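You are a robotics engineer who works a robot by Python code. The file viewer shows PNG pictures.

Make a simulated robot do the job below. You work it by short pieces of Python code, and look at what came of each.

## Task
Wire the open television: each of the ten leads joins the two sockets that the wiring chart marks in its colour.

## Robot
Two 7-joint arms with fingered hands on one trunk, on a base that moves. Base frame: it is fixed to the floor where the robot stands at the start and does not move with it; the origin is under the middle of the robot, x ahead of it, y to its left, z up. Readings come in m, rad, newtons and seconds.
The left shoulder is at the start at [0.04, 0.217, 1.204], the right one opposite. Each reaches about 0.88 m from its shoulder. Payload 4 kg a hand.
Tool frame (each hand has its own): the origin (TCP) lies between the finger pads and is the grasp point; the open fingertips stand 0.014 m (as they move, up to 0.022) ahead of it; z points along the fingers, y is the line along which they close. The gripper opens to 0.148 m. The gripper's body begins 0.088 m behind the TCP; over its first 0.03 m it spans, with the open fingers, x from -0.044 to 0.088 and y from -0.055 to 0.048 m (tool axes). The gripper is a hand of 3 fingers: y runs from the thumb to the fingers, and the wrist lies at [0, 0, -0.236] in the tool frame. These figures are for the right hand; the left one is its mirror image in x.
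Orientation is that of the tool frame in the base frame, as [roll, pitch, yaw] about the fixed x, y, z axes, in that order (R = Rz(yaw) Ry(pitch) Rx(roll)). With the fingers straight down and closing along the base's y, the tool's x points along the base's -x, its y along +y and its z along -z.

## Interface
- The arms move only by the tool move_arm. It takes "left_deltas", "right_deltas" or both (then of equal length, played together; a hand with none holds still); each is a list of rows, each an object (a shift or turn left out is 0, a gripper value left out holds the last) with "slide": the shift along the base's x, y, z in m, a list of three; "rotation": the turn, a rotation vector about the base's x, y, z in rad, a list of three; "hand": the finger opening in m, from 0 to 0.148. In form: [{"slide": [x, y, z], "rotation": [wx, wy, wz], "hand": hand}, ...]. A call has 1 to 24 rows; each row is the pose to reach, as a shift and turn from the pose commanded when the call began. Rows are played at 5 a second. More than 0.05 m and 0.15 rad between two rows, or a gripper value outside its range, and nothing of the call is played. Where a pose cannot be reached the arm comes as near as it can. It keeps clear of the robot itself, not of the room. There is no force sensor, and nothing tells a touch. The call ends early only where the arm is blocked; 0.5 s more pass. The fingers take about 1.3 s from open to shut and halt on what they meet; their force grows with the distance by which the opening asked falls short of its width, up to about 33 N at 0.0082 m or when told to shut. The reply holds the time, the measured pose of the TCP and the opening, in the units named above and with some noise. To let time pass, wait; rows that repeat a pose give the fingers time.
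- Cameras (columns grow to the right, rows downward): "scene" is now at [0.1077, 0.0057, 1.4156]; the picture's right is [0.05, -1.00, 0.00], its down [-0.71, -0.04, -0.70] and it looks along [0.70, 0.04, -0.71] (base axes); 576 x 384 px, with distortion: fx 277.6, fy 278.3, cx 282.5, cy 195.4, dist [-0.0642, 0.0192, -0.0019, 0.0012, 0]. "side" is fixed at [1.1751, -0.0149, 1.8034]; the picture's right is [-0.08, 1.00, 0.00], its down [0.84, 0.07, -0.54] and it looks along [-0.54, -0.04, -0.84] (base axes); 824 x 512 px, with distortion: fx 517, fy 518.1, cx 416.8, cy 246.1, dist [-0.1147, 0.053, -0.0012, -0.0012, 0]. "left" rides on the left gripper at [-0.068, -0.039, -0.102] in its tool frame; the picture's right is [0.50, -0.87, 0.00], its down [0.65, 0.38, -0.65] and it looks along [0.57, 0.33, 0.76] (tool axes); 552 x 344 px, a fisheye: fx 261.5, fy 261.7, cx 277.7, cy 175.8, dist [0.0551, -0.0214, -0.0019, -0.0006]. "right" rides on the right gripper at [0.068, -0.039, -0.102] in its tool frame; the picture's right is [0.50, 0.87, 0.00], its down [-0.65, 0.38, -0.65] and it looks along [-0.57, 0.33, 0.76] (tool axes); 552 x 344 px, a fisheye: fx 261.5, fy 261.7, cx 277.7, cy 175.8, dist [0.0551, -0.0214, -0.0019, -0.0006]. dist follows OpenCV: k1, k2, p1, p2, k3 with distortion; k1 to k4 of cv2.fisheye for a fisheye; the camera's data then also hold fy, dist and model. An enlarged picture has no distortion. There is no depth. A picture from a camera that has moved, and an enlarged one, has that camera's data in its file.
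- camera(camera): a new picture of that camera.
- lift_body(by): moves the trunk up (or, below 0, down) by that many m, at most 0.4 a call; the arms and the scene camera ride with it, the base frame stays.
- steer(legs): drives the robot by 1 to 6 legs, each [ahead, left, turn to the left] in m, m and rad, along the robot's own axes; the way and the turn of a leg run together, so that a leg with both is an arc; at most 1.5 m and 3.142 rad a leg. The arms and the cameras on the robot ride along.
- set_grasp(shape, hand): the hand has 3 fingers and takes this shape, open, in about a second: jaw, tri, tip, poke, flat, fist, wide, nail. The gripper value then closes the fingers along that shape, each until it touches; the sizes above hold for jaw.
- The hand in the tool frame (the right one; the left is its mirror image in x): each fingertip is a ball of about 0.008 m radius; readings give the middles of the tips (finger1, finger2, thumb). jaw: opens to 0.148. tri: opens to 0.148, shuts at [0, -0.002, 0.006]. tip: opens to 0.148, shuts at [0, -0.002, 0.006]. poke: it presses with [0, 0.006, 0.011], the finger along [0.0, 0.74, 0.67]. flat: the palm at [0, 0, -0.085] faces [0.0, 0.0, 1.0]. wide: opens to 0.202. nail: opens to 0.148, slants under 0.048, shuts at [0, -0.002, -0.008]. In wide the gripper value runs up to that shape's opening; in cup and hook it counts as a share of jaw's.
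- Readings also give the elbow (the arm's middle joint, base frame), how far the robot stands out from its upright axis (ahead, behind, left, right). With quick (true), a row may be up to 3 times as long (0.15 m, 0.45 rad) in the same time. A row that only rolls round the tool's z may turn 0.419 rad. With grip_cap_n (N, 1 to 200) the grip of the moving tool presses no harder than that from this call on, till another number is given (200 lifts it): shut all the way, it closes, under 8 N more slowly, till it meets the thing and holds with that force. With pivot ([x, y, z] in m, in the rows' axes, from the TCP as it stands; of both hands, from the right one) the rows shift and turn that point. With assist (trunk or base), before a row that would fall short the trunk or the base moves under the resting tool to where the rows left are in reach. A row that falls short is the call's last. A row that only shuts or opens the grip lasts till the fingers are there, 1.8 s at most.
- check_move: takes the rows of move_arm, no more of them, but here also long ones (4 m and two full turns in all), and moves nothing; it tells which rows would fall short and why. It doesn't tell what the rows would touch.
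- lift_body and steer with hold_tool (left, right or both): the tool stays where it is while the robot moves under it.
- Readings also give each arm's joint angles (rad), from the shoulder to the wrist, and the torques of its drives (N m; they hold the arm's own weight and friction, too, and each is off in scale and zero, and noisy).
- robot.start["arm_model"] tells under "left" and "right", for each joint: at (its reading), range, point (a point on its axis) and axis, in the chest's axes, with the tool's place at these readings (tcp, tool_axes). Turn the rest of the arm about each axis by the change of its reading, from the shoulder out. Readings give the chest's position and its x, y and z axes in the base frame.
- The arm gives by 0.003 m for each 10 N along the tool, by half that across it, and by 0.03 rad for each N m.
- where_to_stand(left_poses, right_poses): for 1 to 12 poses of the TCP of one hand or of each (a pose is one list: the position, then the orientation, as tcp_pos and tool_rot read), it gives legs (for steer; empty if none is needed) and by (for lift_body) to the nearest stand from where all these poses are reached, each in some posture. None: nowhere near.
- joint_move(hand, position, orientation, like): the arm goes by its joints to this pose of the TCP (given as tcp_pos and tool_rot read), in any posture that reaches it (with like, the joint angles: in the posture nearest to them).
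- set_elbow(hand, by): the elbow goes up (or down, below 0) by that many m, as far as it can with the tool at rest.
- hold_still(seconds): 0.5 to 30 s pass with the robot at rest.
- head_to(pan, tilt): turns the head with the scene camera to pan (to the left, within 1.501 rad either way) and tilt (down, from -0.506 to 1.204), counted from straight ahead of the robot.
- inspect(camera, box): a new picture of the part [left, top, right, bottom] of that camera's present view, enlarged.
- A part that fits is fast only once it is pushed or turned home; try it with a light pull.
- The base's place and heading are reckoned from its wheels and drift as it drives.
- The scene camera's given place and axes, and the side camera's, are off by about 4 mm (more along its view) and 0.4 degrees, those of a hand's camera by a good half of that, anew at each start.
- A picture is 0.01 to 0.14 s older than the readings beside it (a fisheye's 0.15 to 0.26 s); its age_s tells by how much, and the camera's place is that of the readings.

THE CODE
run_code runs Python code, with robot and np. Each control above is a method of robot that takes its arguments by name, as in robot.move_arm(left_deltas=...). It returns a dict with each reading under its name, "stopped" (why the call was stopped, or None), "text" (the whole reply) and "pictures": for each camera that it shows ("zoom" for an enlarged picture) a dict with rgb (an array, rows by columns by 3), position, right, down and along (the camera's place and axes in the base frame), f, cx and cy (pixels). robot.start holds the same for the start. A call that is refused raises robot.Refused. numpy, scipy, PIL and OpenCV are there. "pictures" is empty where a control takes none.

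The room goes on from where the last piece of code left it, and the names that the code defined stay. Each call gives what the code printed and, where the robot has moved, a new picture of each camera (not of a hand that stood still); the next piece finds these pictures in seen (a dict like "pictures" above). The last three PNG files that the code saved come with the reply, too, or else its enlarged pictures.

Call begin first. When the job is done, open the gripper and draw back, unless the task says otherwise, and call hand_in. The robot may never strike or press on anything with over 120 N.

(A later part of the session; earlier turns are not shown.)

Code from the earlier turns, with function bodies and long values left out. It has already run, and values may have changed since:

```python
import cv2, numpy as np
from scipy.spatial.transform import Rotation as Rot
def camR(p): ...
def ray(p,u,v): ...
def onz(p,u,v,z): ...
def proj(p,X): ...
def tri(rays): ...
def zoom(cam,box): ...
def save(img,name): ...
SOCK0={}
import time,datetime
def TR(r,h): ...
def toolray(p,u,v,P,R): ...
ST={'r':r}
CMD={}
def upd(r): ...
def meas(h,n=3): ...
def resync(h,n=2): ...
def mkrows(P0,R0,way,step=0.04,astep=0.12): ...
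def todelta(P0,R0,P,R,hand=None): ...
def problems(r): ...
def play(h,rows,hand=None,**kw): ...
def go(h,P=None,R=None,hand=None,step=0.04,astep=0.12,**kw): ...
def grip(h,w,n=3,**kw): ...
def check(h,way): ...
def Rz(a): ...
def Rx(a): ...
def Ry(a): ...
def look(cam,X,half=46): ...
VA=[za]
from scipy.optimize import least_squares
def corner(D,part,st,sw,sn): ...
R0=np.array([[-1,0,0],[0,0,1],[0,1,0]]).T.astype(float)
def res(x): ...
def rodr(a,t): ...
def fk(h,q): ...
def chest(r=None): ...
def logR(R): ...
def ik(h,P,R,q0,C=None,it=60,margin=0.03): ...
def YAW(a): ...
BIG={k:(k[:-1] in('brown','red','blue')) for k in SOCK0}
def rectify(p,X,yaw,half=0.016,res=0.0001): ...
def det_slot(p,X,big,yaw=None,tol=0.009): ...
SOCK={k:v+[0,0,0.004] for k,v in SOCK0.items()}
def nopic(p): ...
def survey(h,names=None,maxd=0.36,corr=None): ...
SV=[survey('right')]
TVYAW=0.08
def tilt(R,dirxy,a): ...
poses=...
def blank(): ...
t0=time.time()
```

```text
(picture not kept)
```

```python
names=list(SOCK)
def ba(SV,sig_p=0.0007,sig_r=0.002,free_f=True):
    hs=['right','left']
    def unpack(x):
        return x[:14].reshape(2,7),x[14:74].reshape(20,3),x[74:].reshape(-1,6)
    def res(x,split=False):
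        he,S,pv=unpack(x);o=[]
        for i,s in enumerate(SV):
            e=he[hs.index(s['h'])]
            dR=Rot.from_rotvec(pv[i,3:]).as_matrix();Re=Rot.from_rotvec(e[3:6]).as_matrix()
            for ob in s['obs']:
                c=ob['cam'];Rc=camR(c);pc=c['position']+Rc@e[:3];Rc=Rc@Re
                pc=s['P']+dR@(pc-s['P'])+pv[i,:3];Rc=dR@Rc
                X=Rc.T@(S[names.index(ob['k'])]-pc)
                o+=list((X[:2]/X[2]*(1+e[6])-(ob['uv']-[c['cx'],c['cy']])/c['f'])*X[2]/0.00008)
        if split: return np.array(o)*0.08
        pri=np.r_[(he/[0.003,0.003,0.003,0.006,0.006,0.006,0.005 if free_f else 1e-6]).ravel(),(pv/[sig_p,sig_p,sig_p,sig_r,sig_r,sig_r]).ravel()]
        return np.r_[o,pri]
    x0=np.r_[np.zeros(14),np.array([SOCK[k] for k in names]).ravel(),np.zeros(6*len(SV))]
    s=least_squares(res,x0,x_scale=0.001,loss='soft_l1',f_scale=3)
    return unpack(s.x),res(s.x,True)
(he,S,pv),rr=ba(SV)
print(he*1000);print(np.std(rr),np.abs(rr).max());print(pv*1000)
a=0.08
for k,X in zip(names,S): print(k,X,(Rz(-a)@(X-S[names.index('black2')]))*1000)
for s in SV:
    print([(o['k'],np.round(o['dims'],2).tolist(),round(o['yaw'],3)) for o in s['obs']][:4])
```

```text
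[[-1.198   0.2441 -0.38   -1.4192 -3.8649  1.9394  0.1672]
 [ 0.      0.     -0.     -0.     -0.      0.     -0.    ]]
0.017313943975153963 0.05889430576962701
[[-0.1764  0.5245  0.0089  1.4341  0.9658 -1.2224]
 [-0.3571  0.2676 -0.618  -0.2826 -0.4885 -1.0408]
 [ 0.9781 -0.5977 -0.8324  0.0071  0.4894  0.8766]
 [ 0.37   -0.5102  0.8459  0.4649 -0.6237  0.2659]
 [-0.7137 -0.1393  0.3175 -0.0373  0.676  -0.373 ]
 [ 0.1532  0.6232 -0.3163 -0.078   0.0773 -1.0173]
 [-0.4052 -0.9865 -0.2677 -0.9235 -0.7268  1.6013]
 [-0.231  -0.6835  0.3303 -1.5365 -0.1835  0.4249]
 [ 0.4363  1.8326  0.5272  1.0766  0.2905 -0.4547]]
black2 [ 0.6682 -0.1052  0.8748] [0. 0. 0.]
purple2 [0.6703 0.0472 0.8959] [ 14.3176 151.7592  21.0332]
green2 [0.662  0.1576 0.8958] [ 14.8477 262.4264  20.9918]
teal2 [0.6515 0.2978 0.896 ] [ 15.6052 403.0403  21.1618]
black1 [ 0.7424 -0.0674  0.896 ] [77.0474 31.7508 21.1381]
teal1 [ 0.7393 -0.0253  0.8959] [77.2967 74.0075 21.0618]
purple1 [0.7361 0.0168 0.8959] [ 77.4988 116.2047  21.0531]
green1 [0.733  0.059  0.8959] [ 77.699  158.4699  21.0318]
brown2 [0.726  0.1118 0.8959] [ 74.9657 211.7376  21.0622]
brown1 [0.7207 0.2224 0.8959] [ 78.5365 322.3977  21.0627]
red2 [0.7851 0.0628 0.896 ] [129.9605 158.0728  21.1823]
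red1 [0.7772 0.1691 0.8959] [130.5613 264.7567  21.0808]
blue1 [0.8399 0.0044 0.8959] [179.9488  95.5312  21.0894]
yellow2 [0.8353 0.0667 0.8958] [180.3499 158.0175  21.0019]
yellow1 [0.8273 0.173  0.8959] [180.8458 264.5806  21.0814]
orange1 [0.8251 0.2304 0.8959] [183.2096 321.9506  21.1039]
pink1 [0.7987 0.2859 0.8959] [161.3392 379.4003  21.1189]
orange2 [ 0.9023 -0.0614  0.8959] [236.8873  24.9569  21.0258]
blue2 [0.8904 0.099  0.8959] [237.8145 185.7525  21.0519]
pink2 [0.8775 0.2695 0.8961] [238.6253 356.7453  21.2285]
[('purple2', [5.92, 11.06], np.float64(0.098)), ('green2', [5.95, 11.07], np.float64(0.101)), ('teal1', [5.87, 11.0], np.float64(0.101)), ('green1', [5.96, 11.13], np.float64(0.097))]
[('purple2', [5.79, 11.0], np.float64(0.099)), ('black1', [6.09, 11.22], np.float64(0.098)), ('teal1', [5.99, 11.2], np.float64(0.099)), ('purple1', [6.07, 11.24], np.float64(0.101))]
[('purple2', [5.99, 11.14], np.float64(0.094)), ('green2', [5.79, 10.85], np.float64(0.095)), ('purple1', [6.09, 11.29], np.float64(0.09)), ('green1', [6.03, 11.21], np.float64(0.092))]
[('purple2', [5.8, 10.97], np.float64(0.092)), ('green2', [5.89, 11.0], np.float64(0.099)), ('black1', [5.9, 11.11], np.float64(0.098)), ('teal1', [6.08, 11.24], np.float64(0.09))]
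[('black2', [5.88, 11.09], np.float64(0.088)), ('purple2', [5.97, 11.09], np.float64(0.086)), ('green2', [5.87, 11.04], np.float64(0.091)), ('teal1', [5.94, 11.1], np.float64(0.091))]
[('purple2', [5.89, 11.08], np.float64(0.096)), ('green2', [5.89, 11.05], np.float64(0.095)), ('teal2', [5.99, 11.09], np.float64(0.09)), ('green1', [6.0, 11.2], np.float64(0.09))]
[('green2', [5.89, 11.0], np.float64(0.099)), ('teal2', [6.09, 11.26], np.float64(0.093)), ('brown1', [6.96, 17.08], np.float64(0.075)), ('red1', [6.9, 17.1], np.float64(0.079))]
[('teal2', [6.1, 11.29], np.float64(0.095)), ('brown1', [6.9, 17.0], np.float64(0.079)), ('red1', [7.0, 17.22], np.float64(0.08)), ('blue1', [6.74, 17.1], np.float64(0.075))]
[('brown2', [7.0, 17.0], np.float64(0.079)), ('red2', [6.9, 17.0], np.float64(0.08)), ('blue1', [7.0, 17.23], np.float64(0.081)), ('yellow2', [6.19, 11.34], np.float64(0.094))]
at 110 s; pictures: none, as the robot has not moved
```

```python
src=r'''
HE={'right':he[0].copy(),'left':np.zeros(7)}
def fixcam(p,h):
    if h not in HE: return p
    e=HE[h];q=dict(p);Rc=camR(p);q['position']=np.array(p['position'])+Rc@e[:3];Rc=Rc@Rot.from_rotvec(e[3:6]).as_matrix()
    q['right'],q['down'],q['along']=Rc.T; return q
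DIM={False:np.array([12,14,16,5,10,8.,0.9,0.4])*1e-3,True:np.array([13,20,18,6,16,9.,0.9,0.4])*1e-3}
def boxes(D):
    return [(np.array([0,0,-D[2]/2]),np.array([D[0],D[1],D[2]])/2,D[6]),(np.array([0,0,D[5]/2-0.001]),np.array([D[3],D[4],D[5]+0.002])/2,D[7])]
def raybox(o,X,c,hf):
    d=X-o; d=np.where(np.abs(d)<1e-12,1e-12,d)
    t1=(c-hf-o)/d;t2=(c+hf-o)/d
    tn=np.minimum(t1,t2).max(1);tf=np.maximum(t1,t2).min(1)
    return (tn<tf)&(tn<0.9995)
def samples(D,o,sp=0.0012):
    # o: camera in plug frame. returns pts, normals(3d), kind(0 sil,1 crease,2 junction), part, ids
    out=[];B=boxes(D)
    for bi,(c,hf,rho) in enumerate(B):
        hi=hf-rho
        for a in range(3):
            b,cc=(a+1)%3,(a+2)%3
            for sb in(-1,1):
                for sc in(-1,1):
                    E=c.copy();E[b]+=sb*hi[b];E[cc]+=sc*hi[cc]
                    if bi==1 and a!=2 and E[2]<0: continue
                    v=o-E;v/=np.linalg.norm(v);fb=sb*v[b];fc=sc*v[cc]
                    if fb<=0 and fc<=0: continue
                    ea=np.eye(3)[a];m=np.cross(ea,v);nm=np.linalg.norm(m)
                    if nm<0.25: continue
                    m/=nm
                    if fb>0 and fc>0:
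                        if min(fb,fc)<0.2: continue
                        off=np.zeros(3);off[b]=sb*.7071;off[cc]=sc*.7071;kind=1
                    else:
                        if m[b]*sb+m[cc]*sc<0:m=-m
                        off=m;kind=0
                    n=max(3,int(2*hi[a]/sp))
                    for s in np.linspace(-0.9,0.9,n):
                        X=E+s*hi[a]*ea+rho*off
                        if bi==1 and X[2]<0.0004: continue
                        out.append(np.r_[X,m,kind,bi])
    hf=B[1][1]
    for a in(0,1):
        for sg in(-1,1):
            if o[2]>0.01 and sg*o[1-a]>hf[1-a]+0.015:
                for s in np.linspace(-0.8,0.8,5):
                    X=np.zeros(3);X[a]=s*hf[a];X[1-a]=sg*hf[1-a];m=np.cross(np.eye(3)[a],o-X);m/=np.linalg.norm(m)
                    if m[1-a]*sg<0:m=-m
                    out.append(np.r_[X,m,2,1])
    out=np.array(out);X=out[:,:3]
    vis=np.where(out[:,7]==0,~raybox(o,X,B[1][0],B[1][1]),~raybox(o,X,B[0][0],B[0][1]-0.0002))
    return out[vis]
def pj(p,X):
    c=(X-p['position'])@camR(p); return c[...,:2]/c[...,2:]*p['f']+[p['cx'],p['cy']]
def prep(p):
    if 'lab' not in p:
        p['lab']=cv2.GaussianBlur(cv2.cvtColor(p['rgb'],cv2.COLOR_RGB2LAB).astype(np.float32)*np.float32([0.6,1,1]),(0,0),1.0)
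    return p['lab']
def samp(img,uv):
    sh=uv.shape[:-1];u=uv.reshape(-1,2).astype(np.float32);n=len(u);pad=(-n)%1000
    u=np.vstack([u,np.zeros((pad,2),np.float32)]).reshape(-1,1000,2)
    o=cv2.remap(img,u[...,0],u[...,1],cv2.INTER_LINEAR,borderMode=cv2.BORDER_REPLICATE)
    return o.reshape(-1,*img.shape[2:])[:n].reshape(*sh,*img.shape[2:])
def capsules_occ(o,X,caps):
    occ=np.zeros(len(X),bool)
    for A,Bb,rad in caps:
        for s in np.linspace(0,1,max(2,int(np.linalg.norm(Bb-A)/0.004))):
            C=A+(Bb-A)*s;d=X-o;L=np.linalg.norm(d,axis=1);d=d/L[:,None];t=d@(C-o)
            occ|=(np.linalg.norm(o+d*t[:,None]-C,axis=1)<rad)&(t<L+0.001)
    return occ
def matches(p,P,R,D,rng_mm):
    o=R.T@(p['position']-P);S=samples(D,o);X=P+S[:,:3]@R.T
    if p.get('caps'):
        k=~capsules_occ(p['position'],X,p['caps']);S=S[k];X=X[k]
    if len(S)==0: return S,np.zeros((0,2)),np.zeros((0,2)),np.zeros(0),1
    uv=pj(p,X);n=pj(p,X+1e-4*S[:,3:6]@R.T)-uv;n/=np.linalg.norm(n,axis=1)[:,None]
    ppm=p['f']/((P-p['position'])@p['along'])*1e-3;r=max(3,int(rng_mm*ppm));ts=np.arange(-r-2,r+3)
    tg=n[:,::-1]*[1,-1]
    pr=sum(samp(prep(p),uv[:,None]+ts[None,:,None]*n[:,None]+k*tg[:,None]) for k in(-2,0,2))/3
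    g=np.linalg.norm(pr[:,2:]-pr[:,:-2],axis=2)/2;ts=ts[1:-1]
    pk=(g[:,1:-1]>=g[:,:-2])&(g[:,1:-1]>g[:,2:]);sc=np.minimum(g[:,1:-1],5)**0.7*pk*np.exp(-0.5*(ts[1:-1]/(0.7*r))**2)
    j=sc.argmax(1)+1;i=np.arange(len(j));gm=g[i,j]
    den=g[i,j-1]-2*gm+g[i,j+1];dt=np.clip(0.5*(g[i,j-1]-g[i,j+1])/np.where(np.abs(den)<1e-6,-1e-6,den),-.5,.5)
    H,W=p['rgb'].shape[:2]
    ok=(sc.max(1)>0)&(gm>0.8)&(uv[:,0]>3)&(uv[:,0]<W-4)&(uv[:,1]>3)&(uv[:,1]<H-4)
    w=np.minimum(gm/3,1)*np.where(S[:,6]==1,0.4,1)*np.where(S[:,7]==1,1.3,1)
    return S[ok],(uv+(ts[j]+dt)[:,None]*n)[ok],n[ok],w[ok],ppm
def fitplug(views,P,R,D,rngs=(2,1.5,1,0.7,0.5,0.4),fitD=False,voff=0.0,prior=None,verbose=False):
    D=D.copy();offs=np.zeros((len(views),3))
    for rg in rngs:
        M=[matches(p,P+offs[i],R,D,rg) for i,p in enumerate(views)]
        def res(x):
            Rn=Rot.from_rotvec(x[3:6]/0.01).as_matrix()@R;Pn=P+x[:3];o=[];k=6
            if fitD: dD=x[6:12];k=12
            of=offs+x[k:].reshape(-1,3) if voff else offs
            for i,(p,(S,q,n,w,ppm)) in enumerate(zip(views,M)):
                if len(S)==0: continue
                X=S[:,:3]
                if fitD:
                    X=X*np.where(S[:,7:8]==0,1+dD[:3]/D[:3],1+dD[3:6]/D[3:6])
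                o.append(((pj(p,Pn+of[i]+X@Rn.T)-q)*n).sum(1)/ppm*w/0.1)
            if voff:o.append(of.ravel()/voff)
            o.append(x[:6]/0.003)
            if prior:o.append(prior(Pn,Rn))
            return np.concatenate(o)
        s=least_squares(res,np.zeros(6+6*fitD+(3*len(views) if voff else 0)),x_scale=0.001,loss='cauchy',f_scale=max(1,rg*2.0),diff_step=None,max_nfev=15)
        x=s.x;R=Rot.from_rotvec(x[3:6]/0.01).as_matrix()@R;P=P+x[:3];k=6
        if fitD:D[:6]+=x[6:12];k=12
        if voff:offs=offs+x[k:].reshape(-1,3)
    nn=sum(len(m[0]) for m in M);inl=np.abs(s.fun[:nn])<1.2
    return dict(P=P,R=R,D=D,offs=offs,n=nn,inl=int(inl.sum()),rms=float(np.sqrt(np.mean(s.fun[:nn][inl]**2))*0.1) if inl.any() else 9)
def overlay(p,P,R,D,extra=(),crop=0.022,size=400):
    im=p['rgb'].copy();S=samples(D,R.T@(p['position']-P),0.0008);X=P+S[:,:3]@R.T
    if p.get('caps'): k=~capsules_occ(p['position'],X,p['caps']);S=S[k];X=X[k]
    c=pj(p,P-R[:,2]*0.002);hw=p['f']/((P-p['position'])@p['along'])*crop;sc=size/(2*hw)
    Mx=np.array([[sc,0,size/2-c[0]*sc],[0,sc,size/2-c[1]*sc]]);im=cv2.warpAffine(im,Mx,(size,size),flags=cv2.INTER_LINEAR)
    f=lambda u:tuple(int(round(a*16)) for a in Mx@np.r_[u,1])
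    for s,u in zip(S,pj(p,X)): cv2.circle(im,f(u),18,(255,255,0) if s[7]==0 else (255,0,0),-1,cv2.LINE_AA,4)
    for poly,col in extra:
        U=pj(p,np.array(poly))
        for a,b in zip(U,np.roll(U,1,0)): cv2.line(im,f(a),f(b),col,1,cv2.LINE_AA,4)
    return im
'''
exec(src)
for k,X in zip(names,S): SOCK[k]=np.r_[X[:2],0.8959]
ob=[o for o in SV[4]['obs'] if o['k']=='black2'][0]
oo,dd=ray(fixcam(ob['cam'],'right'),*ob['uv']); oo=oo+pv[4,:3]; dd=Rot.from_rotvec(pv[4,3:]).as_matrix()@dd; oo=oo+np.cross(pv[4,3:],oo-SV[4]['P'])
SOCK['black2']=oo+dd*(0.8959-oo[2])/dd[2]; TVYAW=0.0749
print(Rz(-TVYAW)@(SOCK['black2']-SOCK['teal2']),Rz(-TVYAW)@(SOCK['purple2']-SOCK['teal2']))
V=[fixcam(v,'right') for v in VA]
f=fitplug(V,np.array([0.5509,0.0353,0.8568]),Rz(0.245)@R0,DIM[False],voff=0.0007,rngs=(3,3,2,1.5,1,0.7,0.5),fitD=True)
print(f)
save(np.hstack([overlay(v,f['P']+o,f['R'],f['D']) for v,o in zip(V,f['offs'])]),'ov.png')
```

```text
[ 0.     -0.3921  0.    ] [-0.     -0.2513  0.    ]
{'P': array([0.552 , 0.0339, 0.8577]), 'R': array([[-0.972 ,  0.0023, -0.2349],
       [-0.2349, -0.0026,  0.972 ],
       [ 0.0017,  1.    ,  0.0031]]), 'D': array([0.0118, 0.0139, 0.0158, 0.0049, 0.0099, 0.008 , 0.0009, 0.0004]), 'offs': array([[ 0.0002, -0.0004,  0.0001],
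       [ 0.0001,  0.0005, -0.0002],
       [-0.0012, -0.    ,  0.0001]]), 'n': 297, 'inl': 267, 'rms': 0.039802180039936554}
at 110 s; pictures: ov.png
```

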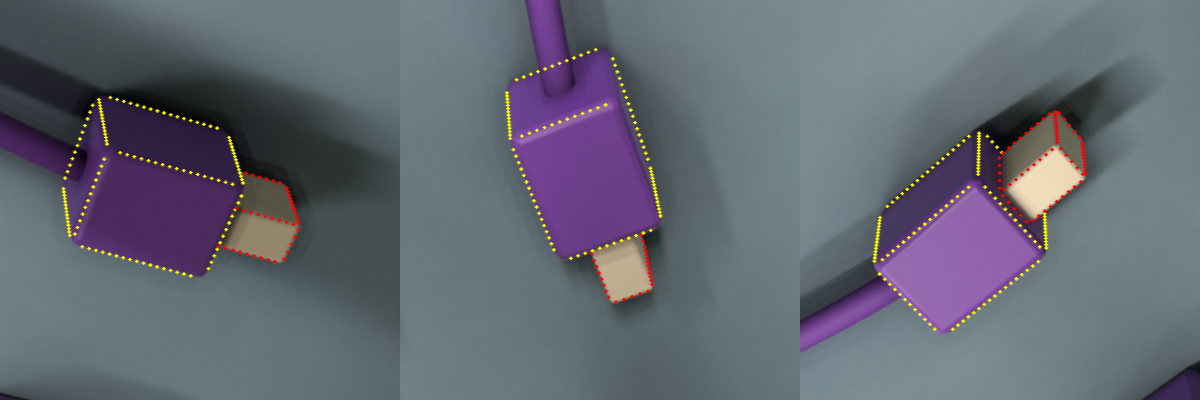

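```python
ZT=0.8507
go('right',[0.66,-0.02,1.05],YAW(0.6),hand=0.06)
go('right',[0.52,-0.2,1.05],YAW(0.6),hand=0.06)
posesL=[([0.62,0.28,1.05],YAW(-1.2)),([0.70,0.25,0.98],YAW(-1.2)),([0.74,0.22,0.98],YAW(-2.2)),([0.72,0.1,0.98],YAW(-2.8)),([0.70,0.05,0.98],YAW(-1.6)),([0.75,0.2,0.98],tilt(YAW(-3.0),(1,0),0.3)),([0.70,0.22,0.98],YAW(-0.3))]
print(ST['r']['left_joint angles'])
print(check('left',posesL)); blank()
```

```text
[1.728, 1.028, -1.323, 2.238, -2.094, 2.283, -1.143]
left hand would fall short: row 3, 4, 5, 6, 7 (row 3: joint 7 at its end (1 is at the shoulder); short by 0.027 m and 0.541 rad; another posture of the arm reaches the last pose; with assist the robot looks for a place from which the rows are in reach)
left fingertips at the last pose, as now bent (base frame): [[0.778, 0.237, 0.976], [0.643, 0.279, 0.976], [0.674, 0.14, 0.975]]
at 114 s; pictures: scene, right, side, blank.png
```

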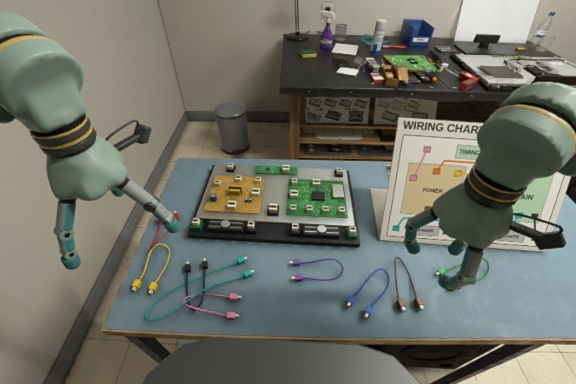

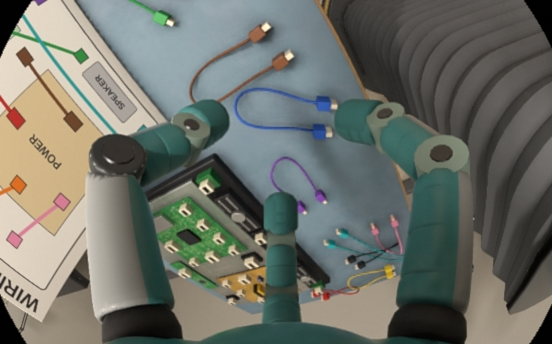

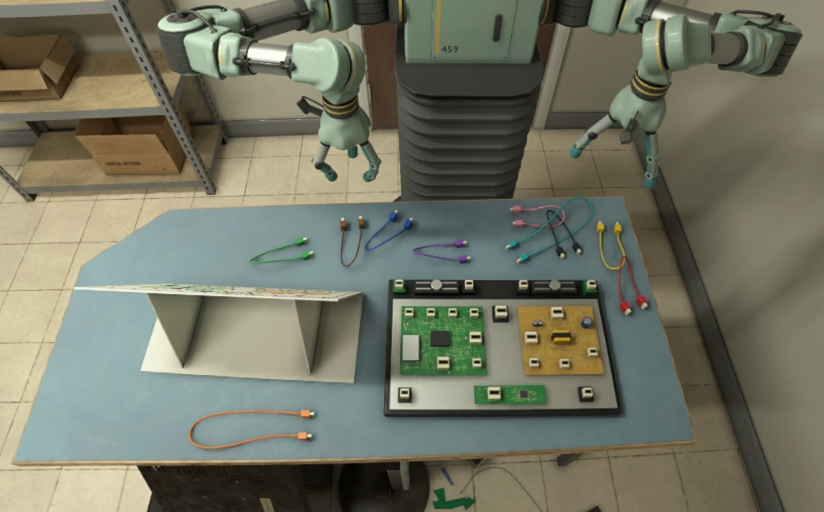

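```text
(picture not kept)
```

```python
posesL=[([0.62,0.28,1.05],YAW(0.3)),([0.70,0.22,0.98],YAW(0.3)),([0.74,0.22,0.98],YAW(1.2)),([0.72,0.12,0.98],YAW(2.2)),([0.70,0.15,0.98],YAW(3.1)),([0.76,0.2,0.98],tilt(YAW(2.4),(1,-0.5),0.3)),([0.72,0.1,0.98],YAW(0.7))]
t=check('left',posesL);print(t)
if t.startswith('every'):
    go('left',*posesL[0])
    for P,R in posesL[1:]:
        if not go('left',P,R,hand=0.148): break
        SV.append(survey('left')); print([o['k'] for o in SV[-1]['obs']])
    (he,S,pv),rr=ba(SV)
    print(he*1000);print(np.std(rr),np.abs(rr).max());print(pv*1000)
    print(np.array([X-SOCK[k] for k,X in zip(names,S)])*1000)
blank()
```

```text
every row is in reach
left fingertips at the last pose, as now bent (base frame): [[0.746, 0.176, 0.976], [0.638, 0.084, 0.976], [0.771, 0.036, 0.975]]
['purple2', 'green2', 'teal2', 'brown2', 'brown1']
['purple2', 'green2', 'teal2', 'brown2', 'brown1', 'yellow1']
['black2', 'green2', 'red1', 'yellow1']
['green2', 'black1', 'brown1', 'red1', 'yellow2', 'yellow1', 'orange1', 'blue2']
['purple2', 'green1', 'orange1', 'pink2']
['purple2', 'green2', 'purple1', 'green1', 'brown2']
[[-1.2833  0.0266  0.0192 -1.4257 -3.4924  1.4993  0.1968]
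 [ 0.6829  0.9767 -2.3153  0.2201  0.5974  0.834   0.4026]]
0.018880606715938424 0.05902831798963834
[[ 0.0546  0.616   0.0141  1.4787  0.694  -1.2344]
 [-0.2219  0.4401 -0.6512 -0.3269 -0.7679 -1.1429]
 [ 0.9822 -0.4518 -0.8249 -0.035   0.4722  0.876 ]
 [ 0.3725 -0.3955  0.8102  0.4523 -0.6185  0.2858]
 [-0.6254 -0.0682  0.2766 -0.011   0.6028 -0.3141]
 [ 0.1218  0.4455 -0.355  -0.1413  0.0477 -1.0627]
 [-0.3634 -1.2363 -0.295  -0.9256 -0.5878  1.7234]
 [-0.3156 -0.8718  0.3137 -1.4589 -0.0407  0.6227]
 [ 0.2744  1.952   0.5317  1.0155  0.4023 -0.5247]
 [-0.4043  0.4488  0.5155 -0.3897  0.3296 -1.1247]
 [ 0.8758  0.5217  0.801   0.4642  0.6242  2.1161]
 [-0.0939  0.2933  0.1999  0.0308 -0.1917 -0.737 ]
 [-0.1779 -0.1185 -1.0225 -0.3253  0.6218  1.0477]
 [-0.0844 -0.4459  0.0309 -0.0919 -0.2688 -0.714 ]
 [-0.2728 -0.8646 -0.4048 -0.6148 -0.5705 -0.5483]]
[[ 0.2761  0.2944 -0.0914]
 [ 0.2091 -0.0457 -0.1062]
 [ 0.1777 -0.3007 -0.1417]
 [ 0.0526 -0.4497 -0.1241]
 [ 0.1124  0.253  -0.0481]
 [ 0.0976  0.164  -0.1012]
 [ 0.0756  0.0781 -0.1196]
 [ 0.0703 -0.0195 -0.1298]
 [ 0.0429 -0.1501 -0.0702]
 [-0.0109 -0.4203 -0.0588]
 [-0.0498 -0.0049  0.0385]
 [-0.0895 -0.2375 -0.0731]
 [-0.1164  0.1517 -0.0588]
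 [-0.2005 -0.0394 -0.0558]
 [-0.1775 -0.1927 -0.0851]
 [-0.2396 -0.3608 -0.0465]
 [-0.2042 -0.4493 -0.0714]
 [-0.2818  0.3229 -0.0458]
 [-0.2982 -0.0199 -0.0953]
 [-0.2045 -0.1686 -0.0988]]
at 133 s; pictures: scene, left, side, blank.png
```

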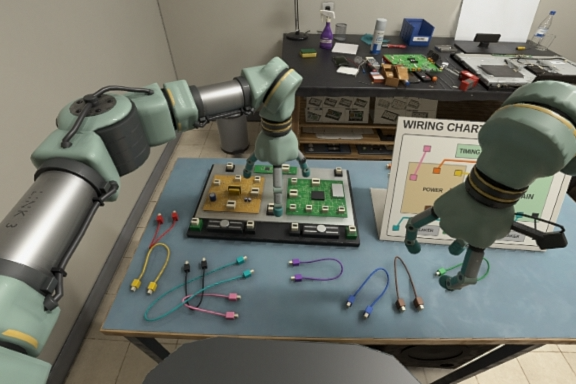

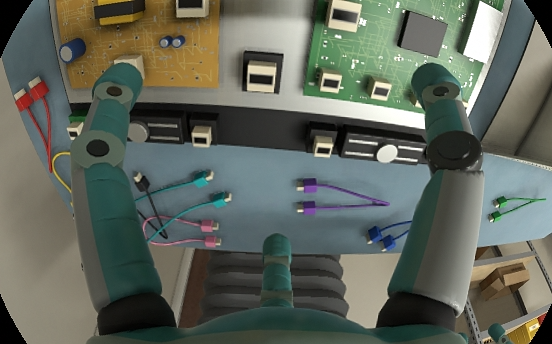

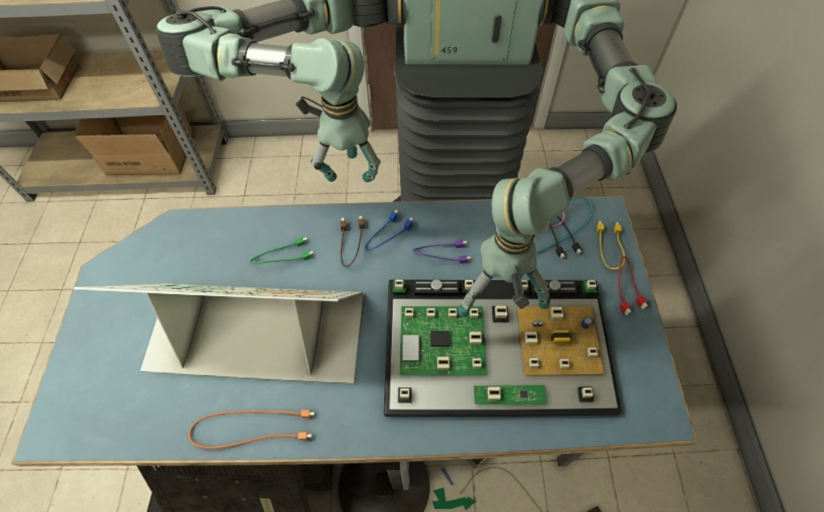

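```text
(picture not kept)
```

```python
HE={'right':he[0].copy(),'left':he[1].copy()}
for k,X in zip(names,S): SOCK[k]=np.r_[X[:2],0.8958]
d=SOCK['teal2']-SOCK['black2'];TVYAW=np.arctan2(-d[0],d[1]);print(TVYAW)
pr=fixcam(robot.camera(camera='right')['pictures']['right'],'right');P,R=TR(upd(robot.hold_still(seconds=0.5)),'right')
CT={}
for h in('left','right'):
    p=fixcam(robot.camera(camera=h)['pictures'][h],h);P_,R_=TR(ST['r'],h);CT[h]=(R_.T@(p['position']-P_),R_.T@camR(p));print(h,CT[h][0])
nrm=np.array([0.5,-0.866,0]);rad=np.array([0.866,0.5,0])
for w,pip,dip in [(0.148,(465,152),(447,93)),(0.12,(473,153),(436,98)),(0.1,(467,152),(421,102)),(0.06,(440,152),(384,113)),(0.02,(401,160),(344,128))]:
    o_=[]
    for uv,off in[(pip,0.0095),(dip,0.0085)]:
        o,d=toolray(pr,*uv,P,R); X=o+d*(off-o@nrm)/(d@nrm); o_+=[X@rad,X[2]]
    o_=np.array(o_);tip=np.array([w/2+0.008,0.006]);print(w,o_,np.linalg.norm(o_[:2]-o_[2:]),np.linalg.norm(o_[2:]-tip),np.linalg.norm(o_[:2]-[0.036,-0.088]))
blank()
```

```text
0.07570203203927804
left [-0.0691 -0.0381 -0.1033]
right [ 0.0704 -0.0391 -0.101 ]
0.148 [ 0.07   -0.0477  0.0818 -0.0153] 0.03442254837035354 0.021349204504243238 0.05272528203224796
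0.12 [ 0.0718 -0.0493  0.0766 -0.0155] 0.034176490636468514 0.023120763909329125 0.052725792870518796
0.1 [ 0.0705 -0.048   0.0705 -0.0139] 0.03409641531253518 0.023505785594940914 0.05281517444080408
0.06 [ 0.0634 -0.0435  0.0553 -0.0105] 0.03396665428062482 0.023910518075819908 0.05223914653649859
0.02 [ 0.0513 -0.04    0.0378 -0.0086] 0.03417735327693179 0.02459136237474241 0.05042113187879175
at 134 s; pictures: scene, side, blank.png
```

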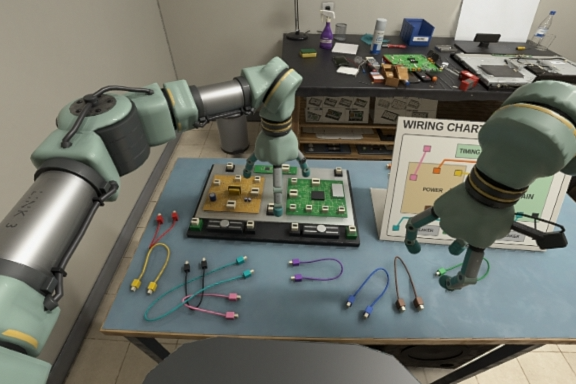

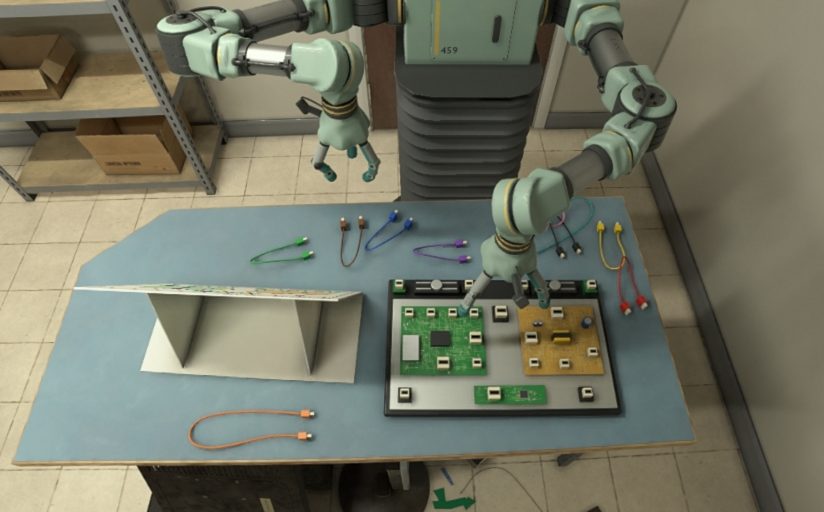

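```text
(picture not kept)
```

```python
src2=r'''
FT=np.array([[0.004,0.024,-0.007,0.042,-0.037],[0.018,0.0378,-0.0086,0.0513,-0.040],[0.038,0.0553,-0.0105,0.0634,-0.0435],[0.058,0.0705,-0.0139,0.0705,-0.048],[0.068,0.0766,-0.0155,0.0718,-0.0493],[0.082,0.0818,-0.0153,0.070,-0.0477]])
def fdirs(h):
    s=1 if h=='right' else -1
    return np.array([[s*0.866,0.5,0],[-s*0.866,0.5,0],[0,-1,0.]])
def fingercaps(h,P,R,rs):
    caps=[];ez=np.array([0,0,1.])
    for d,r_ in zip(fdirs(h),np.broadcast_to(rs,3)):
        a=[np.interp(r_,FT[:,0],FT[:,i]) for i in range(1,5)]
        J=[P+R@x for x in(d*r_+ez*0.006,d*a[0]+ez*a[1],d*a[2]+ez*a[3],d*0.037-ez*0.088)]
        caps+=[(J[0],J[1],0.0085),(J[1],J[2],0.009),(J[2],J[3],0.011)]
    return caps
def tipr(r,h): return np.linalg.norm(np.array(r[h+'_fingertips'])[:,:2],axis=1)
def allcaps(r=None):
    r=r or ST['r']; return sum([fingercaps(h,*TR(r,h),tipr(r,h)) for h in('left','right')],[])
def pcam(h):
    P,R=TR(ST['r'],h);Rc=R@CT[h][1]
    return dict(position=P+R@CT[h][0],right=Rc[:,0],down=Rc[:,1],along=Rc[:,2],f=261.5,fy=261.7,cx=277.7,cy=175.8,dist=np.array([0.0551,-0.0214,-0.0019,-0.0006]),model='fisheye')
def view(h,X,size=0.028):
    if h in('left','right'):
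        p=pcam(h);u,v=proj(p,X);hw=max(30,261*size/np.linalg.norm(X-p['position']))
        if not(0<u<552 and 0<v<344): print('outside view',h,u,v)
        u=np.clip(u,hw,552-hw);v=np.clip(v,hw,344-hw)
        z=fixcam(zoom(h,[u-hw,v-hw,u+hw,v+hw]),h)
    else:
        p=robot.camera(camera=h)['pictures'][h];u,v=proj(p,X);H,W=p['rgb'].shape[:2]
        hw=max(W/12,p['f']*size*W/H/np.linalg.norm(X-p['position']));hh=hw*H/W
        u=np.clip(u,hw,W-hw);v=np.clip(v,hh,H-hh);z=zoom(h,[u-hw,v-hh,u+hw,v+hh])
    z['caps']=allcaps();z['h']=h
    return z
HUE=dict(purple=(268,300),green=(105,150),blue=(205,235),red=(345,372),brown=(8,32),yellow=(38,60),pink=(320,358),teal=(165,195),orange=(8,32))
def cmask(p,col):
    hsv=cv2.cvtColor(cv2.GaussianBlur(p['rgb'],(0,0),1.2),cv2.COLOR_RGB2HSV).astype(float);H=hsv[...,0]*2;S_=hsv[...,1]/255;V_=hsv[...,2]/255
    if col=='black': return ((V_<0.25)&(S_<0.4)).astype(np.float32)
    if col=='nose': return ((H>20)&(H<60)&(S_>0.1)&(S_<0.5)&(V_>0.3)).astype(np.float32)
    a,b=HUE[col];return ((((H>a)&(H<b))|((H+360>a)&(H+360<b)))&(S_>(0.25 if col in('pink','purple') else 0.45))&(V_>0.08)).astype(np.float32)
def coarse(p,Pc,Rs,D,col,shift=0.006,top=4,depths=(0,)):
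    # Pc: centre of body
    lab=cv2.GaussianBlur(prep(p),(0,0),1.5);gx=cv2.Sobel(lab,cv2.CV_32F,1,0)/8;gy=cv2.Sobel(lab,cv2.CV_32F,0,1)/8
    A=(gx*gx).sum(2);B=(gx*gy).sum(2);C=(gy*gy).sum(2);m=cmask(p,col);mn=cmask(p,'nose');H,W=m.shape;out=[]
    vd=Pc-p['position'];vd/=np.linalg.norm(vd)
    for dz in depths:
      Pd=Pc+vd*dz;zc=(Pd-p['position'])@p['along'];ppm=p['f']/zc;st=max(2,int(0.0004*ppm));g=np.arange(-int(shift*ppm),int(shift*ppm)+1,st);SX,SY=[a.ravel() for a in np.meshgrid(g,g)]
      for R in Rs:
        P=Pd+R[:,2]*D[2]/2;S=samples(D,R.T@(p['position']-P),0.002);X=P+S[:,:3]@R.T
        uv=pj(p,X);n=pj(p,X+1e-4*S[:,3:6]@R.T)-uv;n/=np.linalg.norm(n,axis=1)[:,None]
        def ix(uv): return np.clip(np.round(uv[:,1]).astype(int)[:,None]+SY,0,H-1),np.clip(np.round(uv[:,0]).astype(int)[:,None]+SX,0,W-1)
        I=ix(uv);gn=np.sqrt(np.maximum(0,A[I]*n[:,:1]**2+2*B[I]*n[:,:1]*n[:,1:]+C[I]*n[:,1:]**2));gt=np.sqrt(np.maximum(0,A[I]+C[I]-gn**2))
        sc=(np.clip(gn-gt,0,2.5)/2.5).mean(0)
        I=ix(uv-n*ppm*0.001);b=S[:,7]==0;sil=S[:,6]==0
        sc=sc+0.6*m[I][b].mean(0)
        if (~b&sil).any(): sc=sc+0.4*mn[I][~b&sil].mean(0)
        sc=sc-0.3*m[ix(uv+n*ppm*0.001)][b&sil].mean(0)
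        j=sc.argmax();out.append((float(sc[j]),P+(p['right']*SX[j]+p['down']*SY[j])/ppm,R))
    out.sort(key=lambda a:-a[0]);return out[:top]
def plugR(yaw):  # lying on narrow side, nose along yaw
    n=np.array([np.cos(yaw),np.sin(yaw),0]);w=np.array([0,0,1.]);return np.array([np.cross(w,n),w,n]).T
def bestfit(views,cands,D,**kw):
    fs=[fitplug(views,P,R,D,**kw) for s,P,R in cands];fs.sort(key=lambda f:-f['inl']);return fs[0]
def ontable(p,Pc,yaw,col,big,dy=0.3,shift=0.007,z0=None):
    D=DIM[big];z=(ZT if z0 is None else z0)+D[1]/2;Pc=np.r_[Pc[:2],z]
    c=coarse(p,Pc,[plugR(yaw+a) for a in np.arange(-dy,dy+1e-6,0.1)],D,col,shift,top=2)
    c=[(s,p['position']+(P-p['position'])*(z-p['position'][2])/(P[2]-p['position'][2]),R) for s,P,R in c]
    return bestfit([p],c,D,prior=lambda P,R:np.r_[(P[2]-z)/0.001,R[2,0]/0.05,R[2,2]/0.05])
def desc(f):
    R=f['R'];return 'P %s n %s w %s inl %d/%d rms %.3f'%(f['P'],R[:,2],R[:,1],f['inl'],f['n'],f['rms'])
def graspR(h,third,Rp,gam):
    t,w,n=Rp.T;z=n*np.cos(gam)-w*np.sin(gam);u=w*np.cos(gam)+n*np.sin(gam)
    d=fdirs(h)[third];d=d/np.linalg.norm(d);ez=np.array([0,0,1.])
    return np.array([np.cross(u,z),u,z]).T@np.array([np.cross(d,ez),d,ez])
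def grasppose(h,third,f,gam,wp=0.002,np_=-0.011,roll=0):
    D=f['D'];Rp=f['R']@Rz(roll);R=graspR(h,third,Rp,gam);r_=(D[0]/2+0.008)/0.866
    pin=f['P']+f['R']@np.array([0,wp,np_])
    return pin+R@(fdirs(h)[third]*0.5*r_-np.array([0,0,0.006])),R
def lowest(h,P,R,rs):
    c=fingercaps(h,P,R,rs);lo=[min(a[2],b[2])-rad for a,b,rad in c]
    return np.array(lo).reshape(3,3),(P+R@CT[h][0])[2]-0.022
'''
exec(src2)
upd(robot.hold_still(seconds=0.5))
v=view('left',np.array([0.57,0.03,0.857]),0.04)
t0=time.time()
f1=ontable(v,np.array([0.554,0.026,0]),np.pi/2+0.24,'purple',False);f2=ontable(v,np.array([0.588,0.03,0]),np.pi/2+0.1,'purple',False)
print(time.time()-t0);print(desc(f1));print(desc(f2))
save(np.hstack([overlay(v,f['P'],f['R'],f['D']) for f in(f1,f2)]),'ov.png')
for f in (f1,f2):
    P,R=grasppose('right',2,f,np.radians(38))
    print(P,R[:,2],[x-ZT for x in lowest('right',P,R,0.02)])
```

```text
0.6951231956481934
P [0.5475 0.033  0.8536] n [-0.2032  0.9787  0.0309] w [ 0.0795 -0.0149  0.9967] inl 75/92 rms 0.048
P [0.5866 0.0424 0.853 ] n [-0.2084  0.9776  0.0286] w [ 0.0204 -0.0249  0.9995] inl 76/92 rms 0.056
[0.5506 0.0223 0.8653] [-0.209   0.7804 -0.5893] [array([[-0.0072, -0.0077,  0.0029],
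       [-0.0042, -0.0026,  0.0097],
       [ 0.0187,  0.0426,  0.0696]]), np.float64(0.07833297051481125)]
[0.589  0.0315 0.8647] [-0.1768  0.7857 -0.5928] [array([[-0.0063, -0.0062,  0.0052],
       [-0.0058, -0.0052,  0.0065],
       [ 0.0181,  0.0421,  0.0692]]), np.float64(0.08237804141390692)]
at 134 s; pictures: scene, side, ov.png
```

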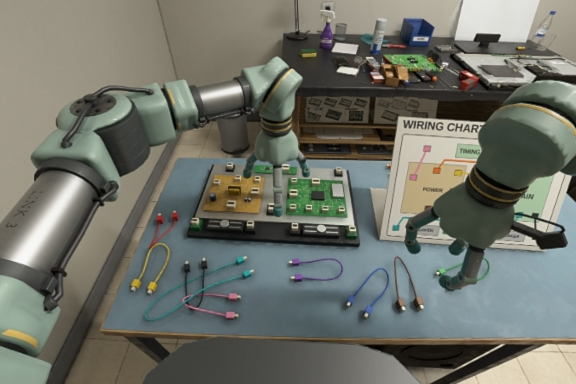

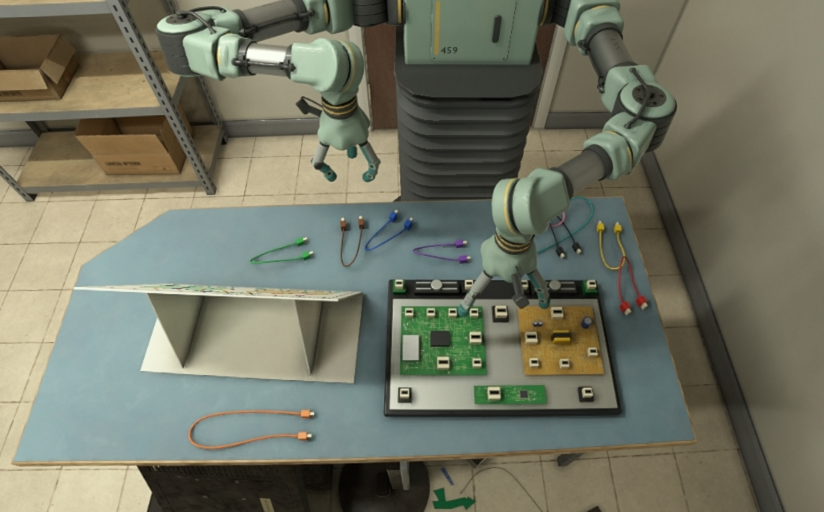

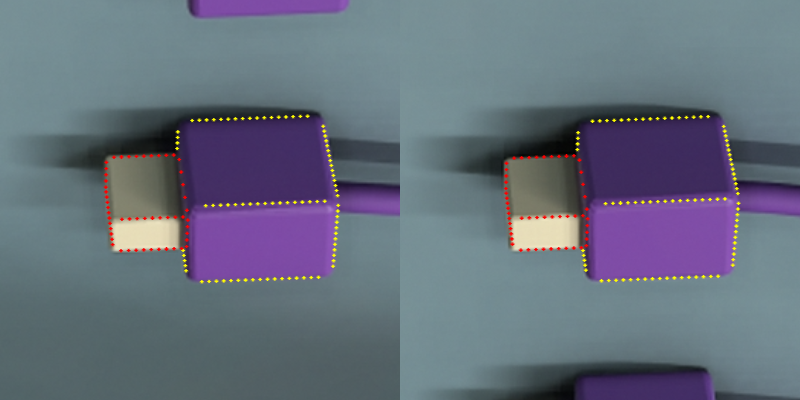

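```python
src3=r'''
DIM[False]=np.array([11.85,13.9,15.85,4.93,9.93,8.,0.9,0.4])*1e-3
def fitplug(views,P,R,D,rngs=(2,1.5,1,0.7,0.5,0.4),fitD=False,voff=0.0,prior=None):
    D=D.copy();offs=np.zeros((len(views),3));P=np.array(P,float)
    for rg in rngs:
        M=[matches(p,P+offs[i],R,D,rg) for i,p in enumerate(views)];nn=sum(len(m[0]) for m in M)
        def res(x):
            Rn=cv2.Rodrigues(x[3:6]/0.01)[0]@R;Pn=P+x[:3];o=[];k=6
            if fitD: dD=x[6:12];k=12
            of=offs+x[k:].reshape(-1,3) if voff else offs
            for i,(p,(S,q,n,w,ppm)) in enumerate(zip(views,M)):
                if len(S)==0: continue
                X=S[:,:3]
                if fitD: X=X*np.where(S[:,7:8]==0,1+dD[:3]/D[:3],1+dD[3:6]/D[3:6])
                o.append(((pj(p,Pn+of[i]+X@Rn.T)-q)*n).sum(1)/ppm*w/0.1)
            if voff:o.append(2*of.ravel()/voff)
            o.append(x[:6]/0.002)
            if fitD:o.append(dD/0.002)
            if prior:o.append(2*prior(Pn,Rn))
            return np.concatenate(o)
        x=np.zeros(6+6*fitD+(3*len(views) if voff else 0));r0=res(x);J=np.array([(res(x+1e-6*e)-r0)/1e-6 for e in np.eye(len(x))]).T
        for c in np.array([3,2,1.3,1,1,1])*max(0.8,rg*2):
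            rr=r0+J@x;w=np.ones(len(rr));w[:nn]=1/(1+(rr[:nn]/c)**2)
            x=-np.linalg.solve(J.T@(J*w[:,None]),J.T@(w*r0))
        rr=r0+J@x;R=cv2.Rodrigues(x[3:6]/0.01)[0]@R;P=P+x[:3];k=6
        if fitD:D[:6]+=x[6:12];k=12
        if voff:offs=offs+x[k:].reshape(-1,3)
    inl=np.abs(rr[:nn])<1.2
    return dict(P=P,R=R,D=D,offs=offs,n=nn,inl=int(inl.sum()),rms=float(np.sqrt(np.mean(rr[:nn][inl]**2))*0.1) if inl.any() else 9)
'''
exec(src3)
f1=ontable(v,np.array([0.554,0.030,0]),np.pi/2+0.24,'purple',False);f2=ontable(v,np.array([0.592,0.036,0]),np.pi/2+0.2,'purple',False)
print(desc(f1));print(desc(f2))
f2['R']=plugR(np.arctan2(f2['R'][1,2],f2['R'][0,2]));f2['P'][2]=ZT+0.007
P,R=grasppose('right',2,f2,np.radians(40),wp=0.003)
print(P,R[:,2],[x-ZT for x in lowest('right',P,R,0.02)])
go('left',[0.66,0.22,1.0],YAW(1.1));go('left',[0.60,0.19,0.94],YAW(1.1))
way=[([0.54,-0.1,1.05],YAW(2.0)),([0.57,-0.02,1.0],YAW(3.3)),(P+[0,0,0.06],R),(P,R)]
print(check('right',way))
blank()
```

```text
P [0.551  0.0341 0.8568] n [-0.2143  0.9766  0.0179] w [ 0.0637 -0.0043  0.998 ] inl 73/92 rms 0.060
P [0.5895 0.0433 0.8562] n [-0.2167  0.976   0.0195] w [ 0.0237 -0.0148  0.9996] inl 72/92 rms 0.061
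[0.5917 0.0331 0.8707] [-0.1661  0.7478 -0.6428] [array([[-0.    ,  0.0015,  0.0148],
       [-0.    ,  0.0015,  0.0148],
       [ 0.023 ,  0.047 ,  0.0752]]), np.float64(0.09290654969534395)]
every row is in reach
right fingertips at the last pose, as now bent (base frame): [[0.624, 0.033, 0.851], [0.562, 0.019, 0.851], [0.585, 0.061, 0.894]]
at 137 s; pictures: scene, left, side, blank.png
```

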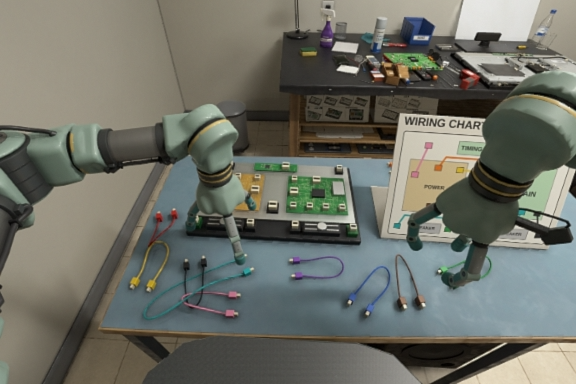

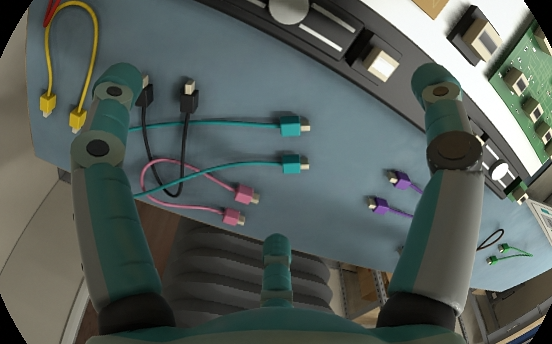

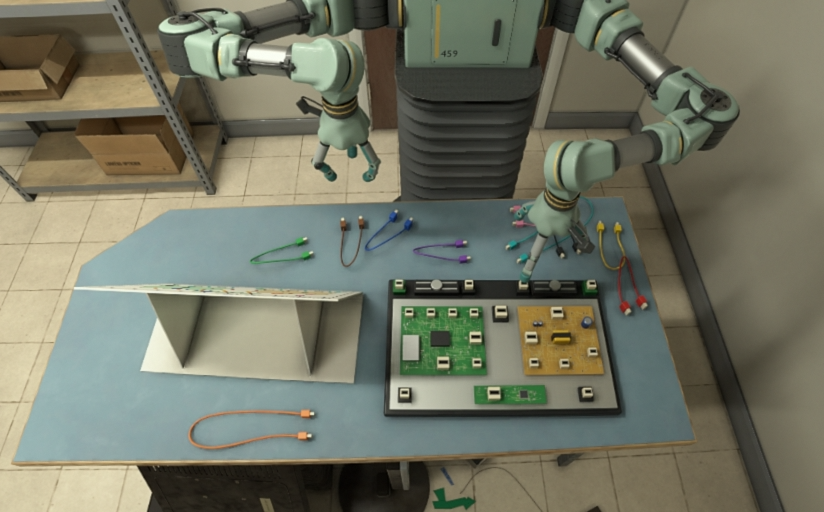

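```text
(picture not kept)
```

```python
def st(h): 
    r=ST['r'];print(h,'tcp',r[h+'_tcp_pos'],'q',r[h+'_joint angles'],'elbow',r[h+'_elbow'],'w',r[h+'_width'],'tips r',tipr(r,h))
def settle(t=0.5): return upd(robot.hold_still(seconds=t))
go('left',[0.60,0.21,0.96],YAW(1.45))
for w in way[:3]:
    if not go('right',*w,hand=0.026): break
    st('right')
settle()
v=view('right',f2['P'],0.03);vl=view('left',f2['P'],0.03)
fa=ontable(v,f2['P']-f2['R'][:,2]*0.008,np.pi/2+0.22,'purple',False,dy=0.1);print(desc(fa))
fb=fitplug([v,vl],fa['P'],fa['R'],DIM[False],rngs=(3,2,1.5,1,.7,.5),voff=0.0007);print(desc(fb),fb['offs'])
save(np.hstack([overlay(v,fa['P'],fa['R'],fa['D']),overlay(vl,fb['P']+fb['offs'][1],fb['R'],fb['D'])]),'ov.png')
```

```text
right tcp [0.5395, -0.1003, 1.0489] q [1.868, 0.67, -1.655, 2.178, -1.906, 1.843, 0.567] elbow [0.5081, -0.3815, 1.2942] w 0.0264 tips r [0.0213 0.0205 0.0204]
right tcp [0.569, -0.021, 1.0004] q [1.826, 0.424, -1.794, 1.983, -1.894, 1.641, -0.616] elbow [0.5419, -0.2965, 1.2866] w 0.0264 tips r [0.0213 0.0205 0.0204]
right tcp [0.5908, 0.0332, 0.9306] q [1.203, 0.703, -1.438, 1.819, -1.524, 0.997, -1.11] elbow [0.4982, -0.3933, 1.1043] w 0.0264 tips r [0.0213 0.0205 0.0204]
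P [0.5936 0.0425 0.8577] n [-0.2966  0.955  -0.0006] w [0.0001 0.0007 1.    ] inl 5/6 rms 0.027
P [0.593  0.041  0.8546] n [-0.1744  0.9815 -0.0783] w [0.1478 0.1048 0.9835] inl 35/51 rms 0.064 [[ 0.0007  0.0002 -0.0003]
 [-0.0007 -0.0002  0.0003]]
at 146 s; pictures: scene, right, left, side, ov.png
```

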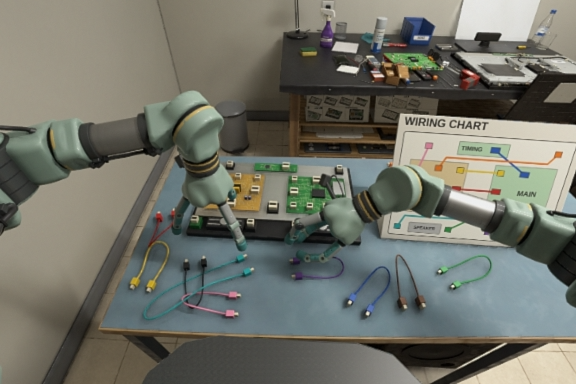

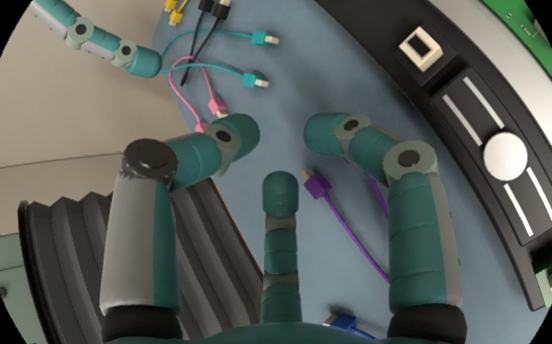

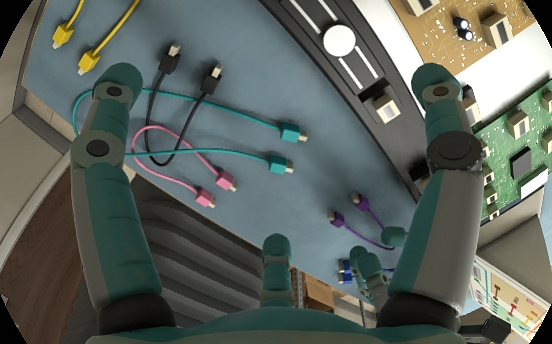

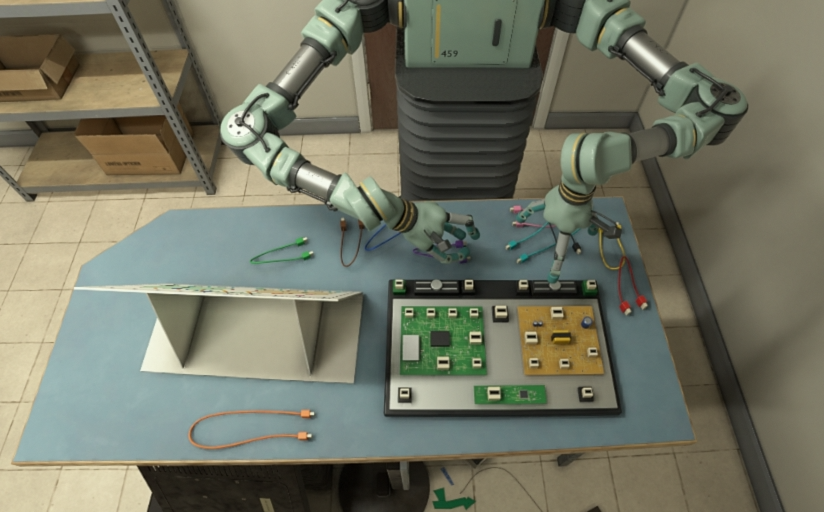

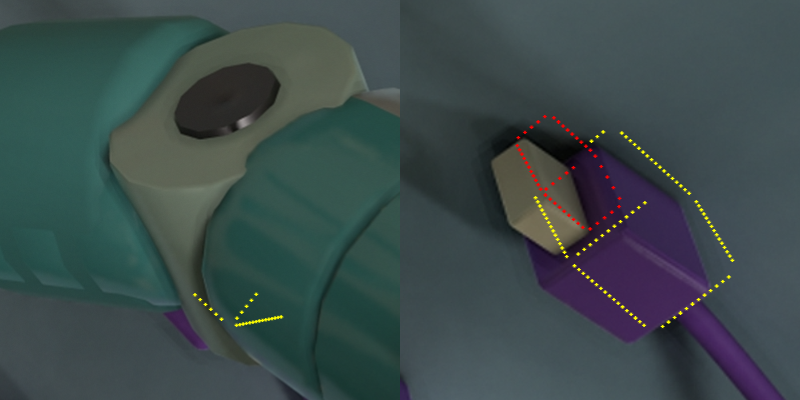

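```python
go('right',P-R[:,2]*0.03+[0,0,0.005],R,step=0.02)
settle()
v=view('right',f2['P'],0.03)
fa=ontable(v,f2['P']-f2['R'][:,2]*0.008,np.pi/2+0.22,'purple',False,dy=0.1);print(desc(fa))
vl=view('left',f2['P'],0.03)
fb=ontable(vl,f2['P']-f2['R'][:,2]*0.008,np.pi/2+0.22,'purple',False,dy=0.1);print(desc(fb))
fc=fitplug([v,vl],fa['P'],fa['R'],DIM[False],rngs=(2,1.5,1,.7,.5),voff=0.0007);print(desc(fc),fc['offs'])
save(np.hstack([overlay(v,fa['P'],fa['R'],fa['D']),overlay(vl,fb['P'],fb['R'],fb['D'])]),'ov.png')
```

```text
P [0.5901 0.0417 0.8569] n [-0.2424  0.9702  0.0027] w [0.0119 0.0002 0.9999] inl 74/77 rms 0.048
P [0.589  0.0419 0.8572] n [-0.2404  0.9707 -0.0051] w [0.0024 0.0059 1.    ] inl 88/108 rms 0.050
P [0.5894 0.0418 0.8567] n [-0.241   0.9705 -0.0031] w [0.0033 0.004  1.    ] inl 159/184 rms 0.046 [[ 0.0004  0.0002 -0.0004]
 [-0.0004 -0.0002  0.0004]]
at 148 s; pictures: scene, right, side, ov.png
```

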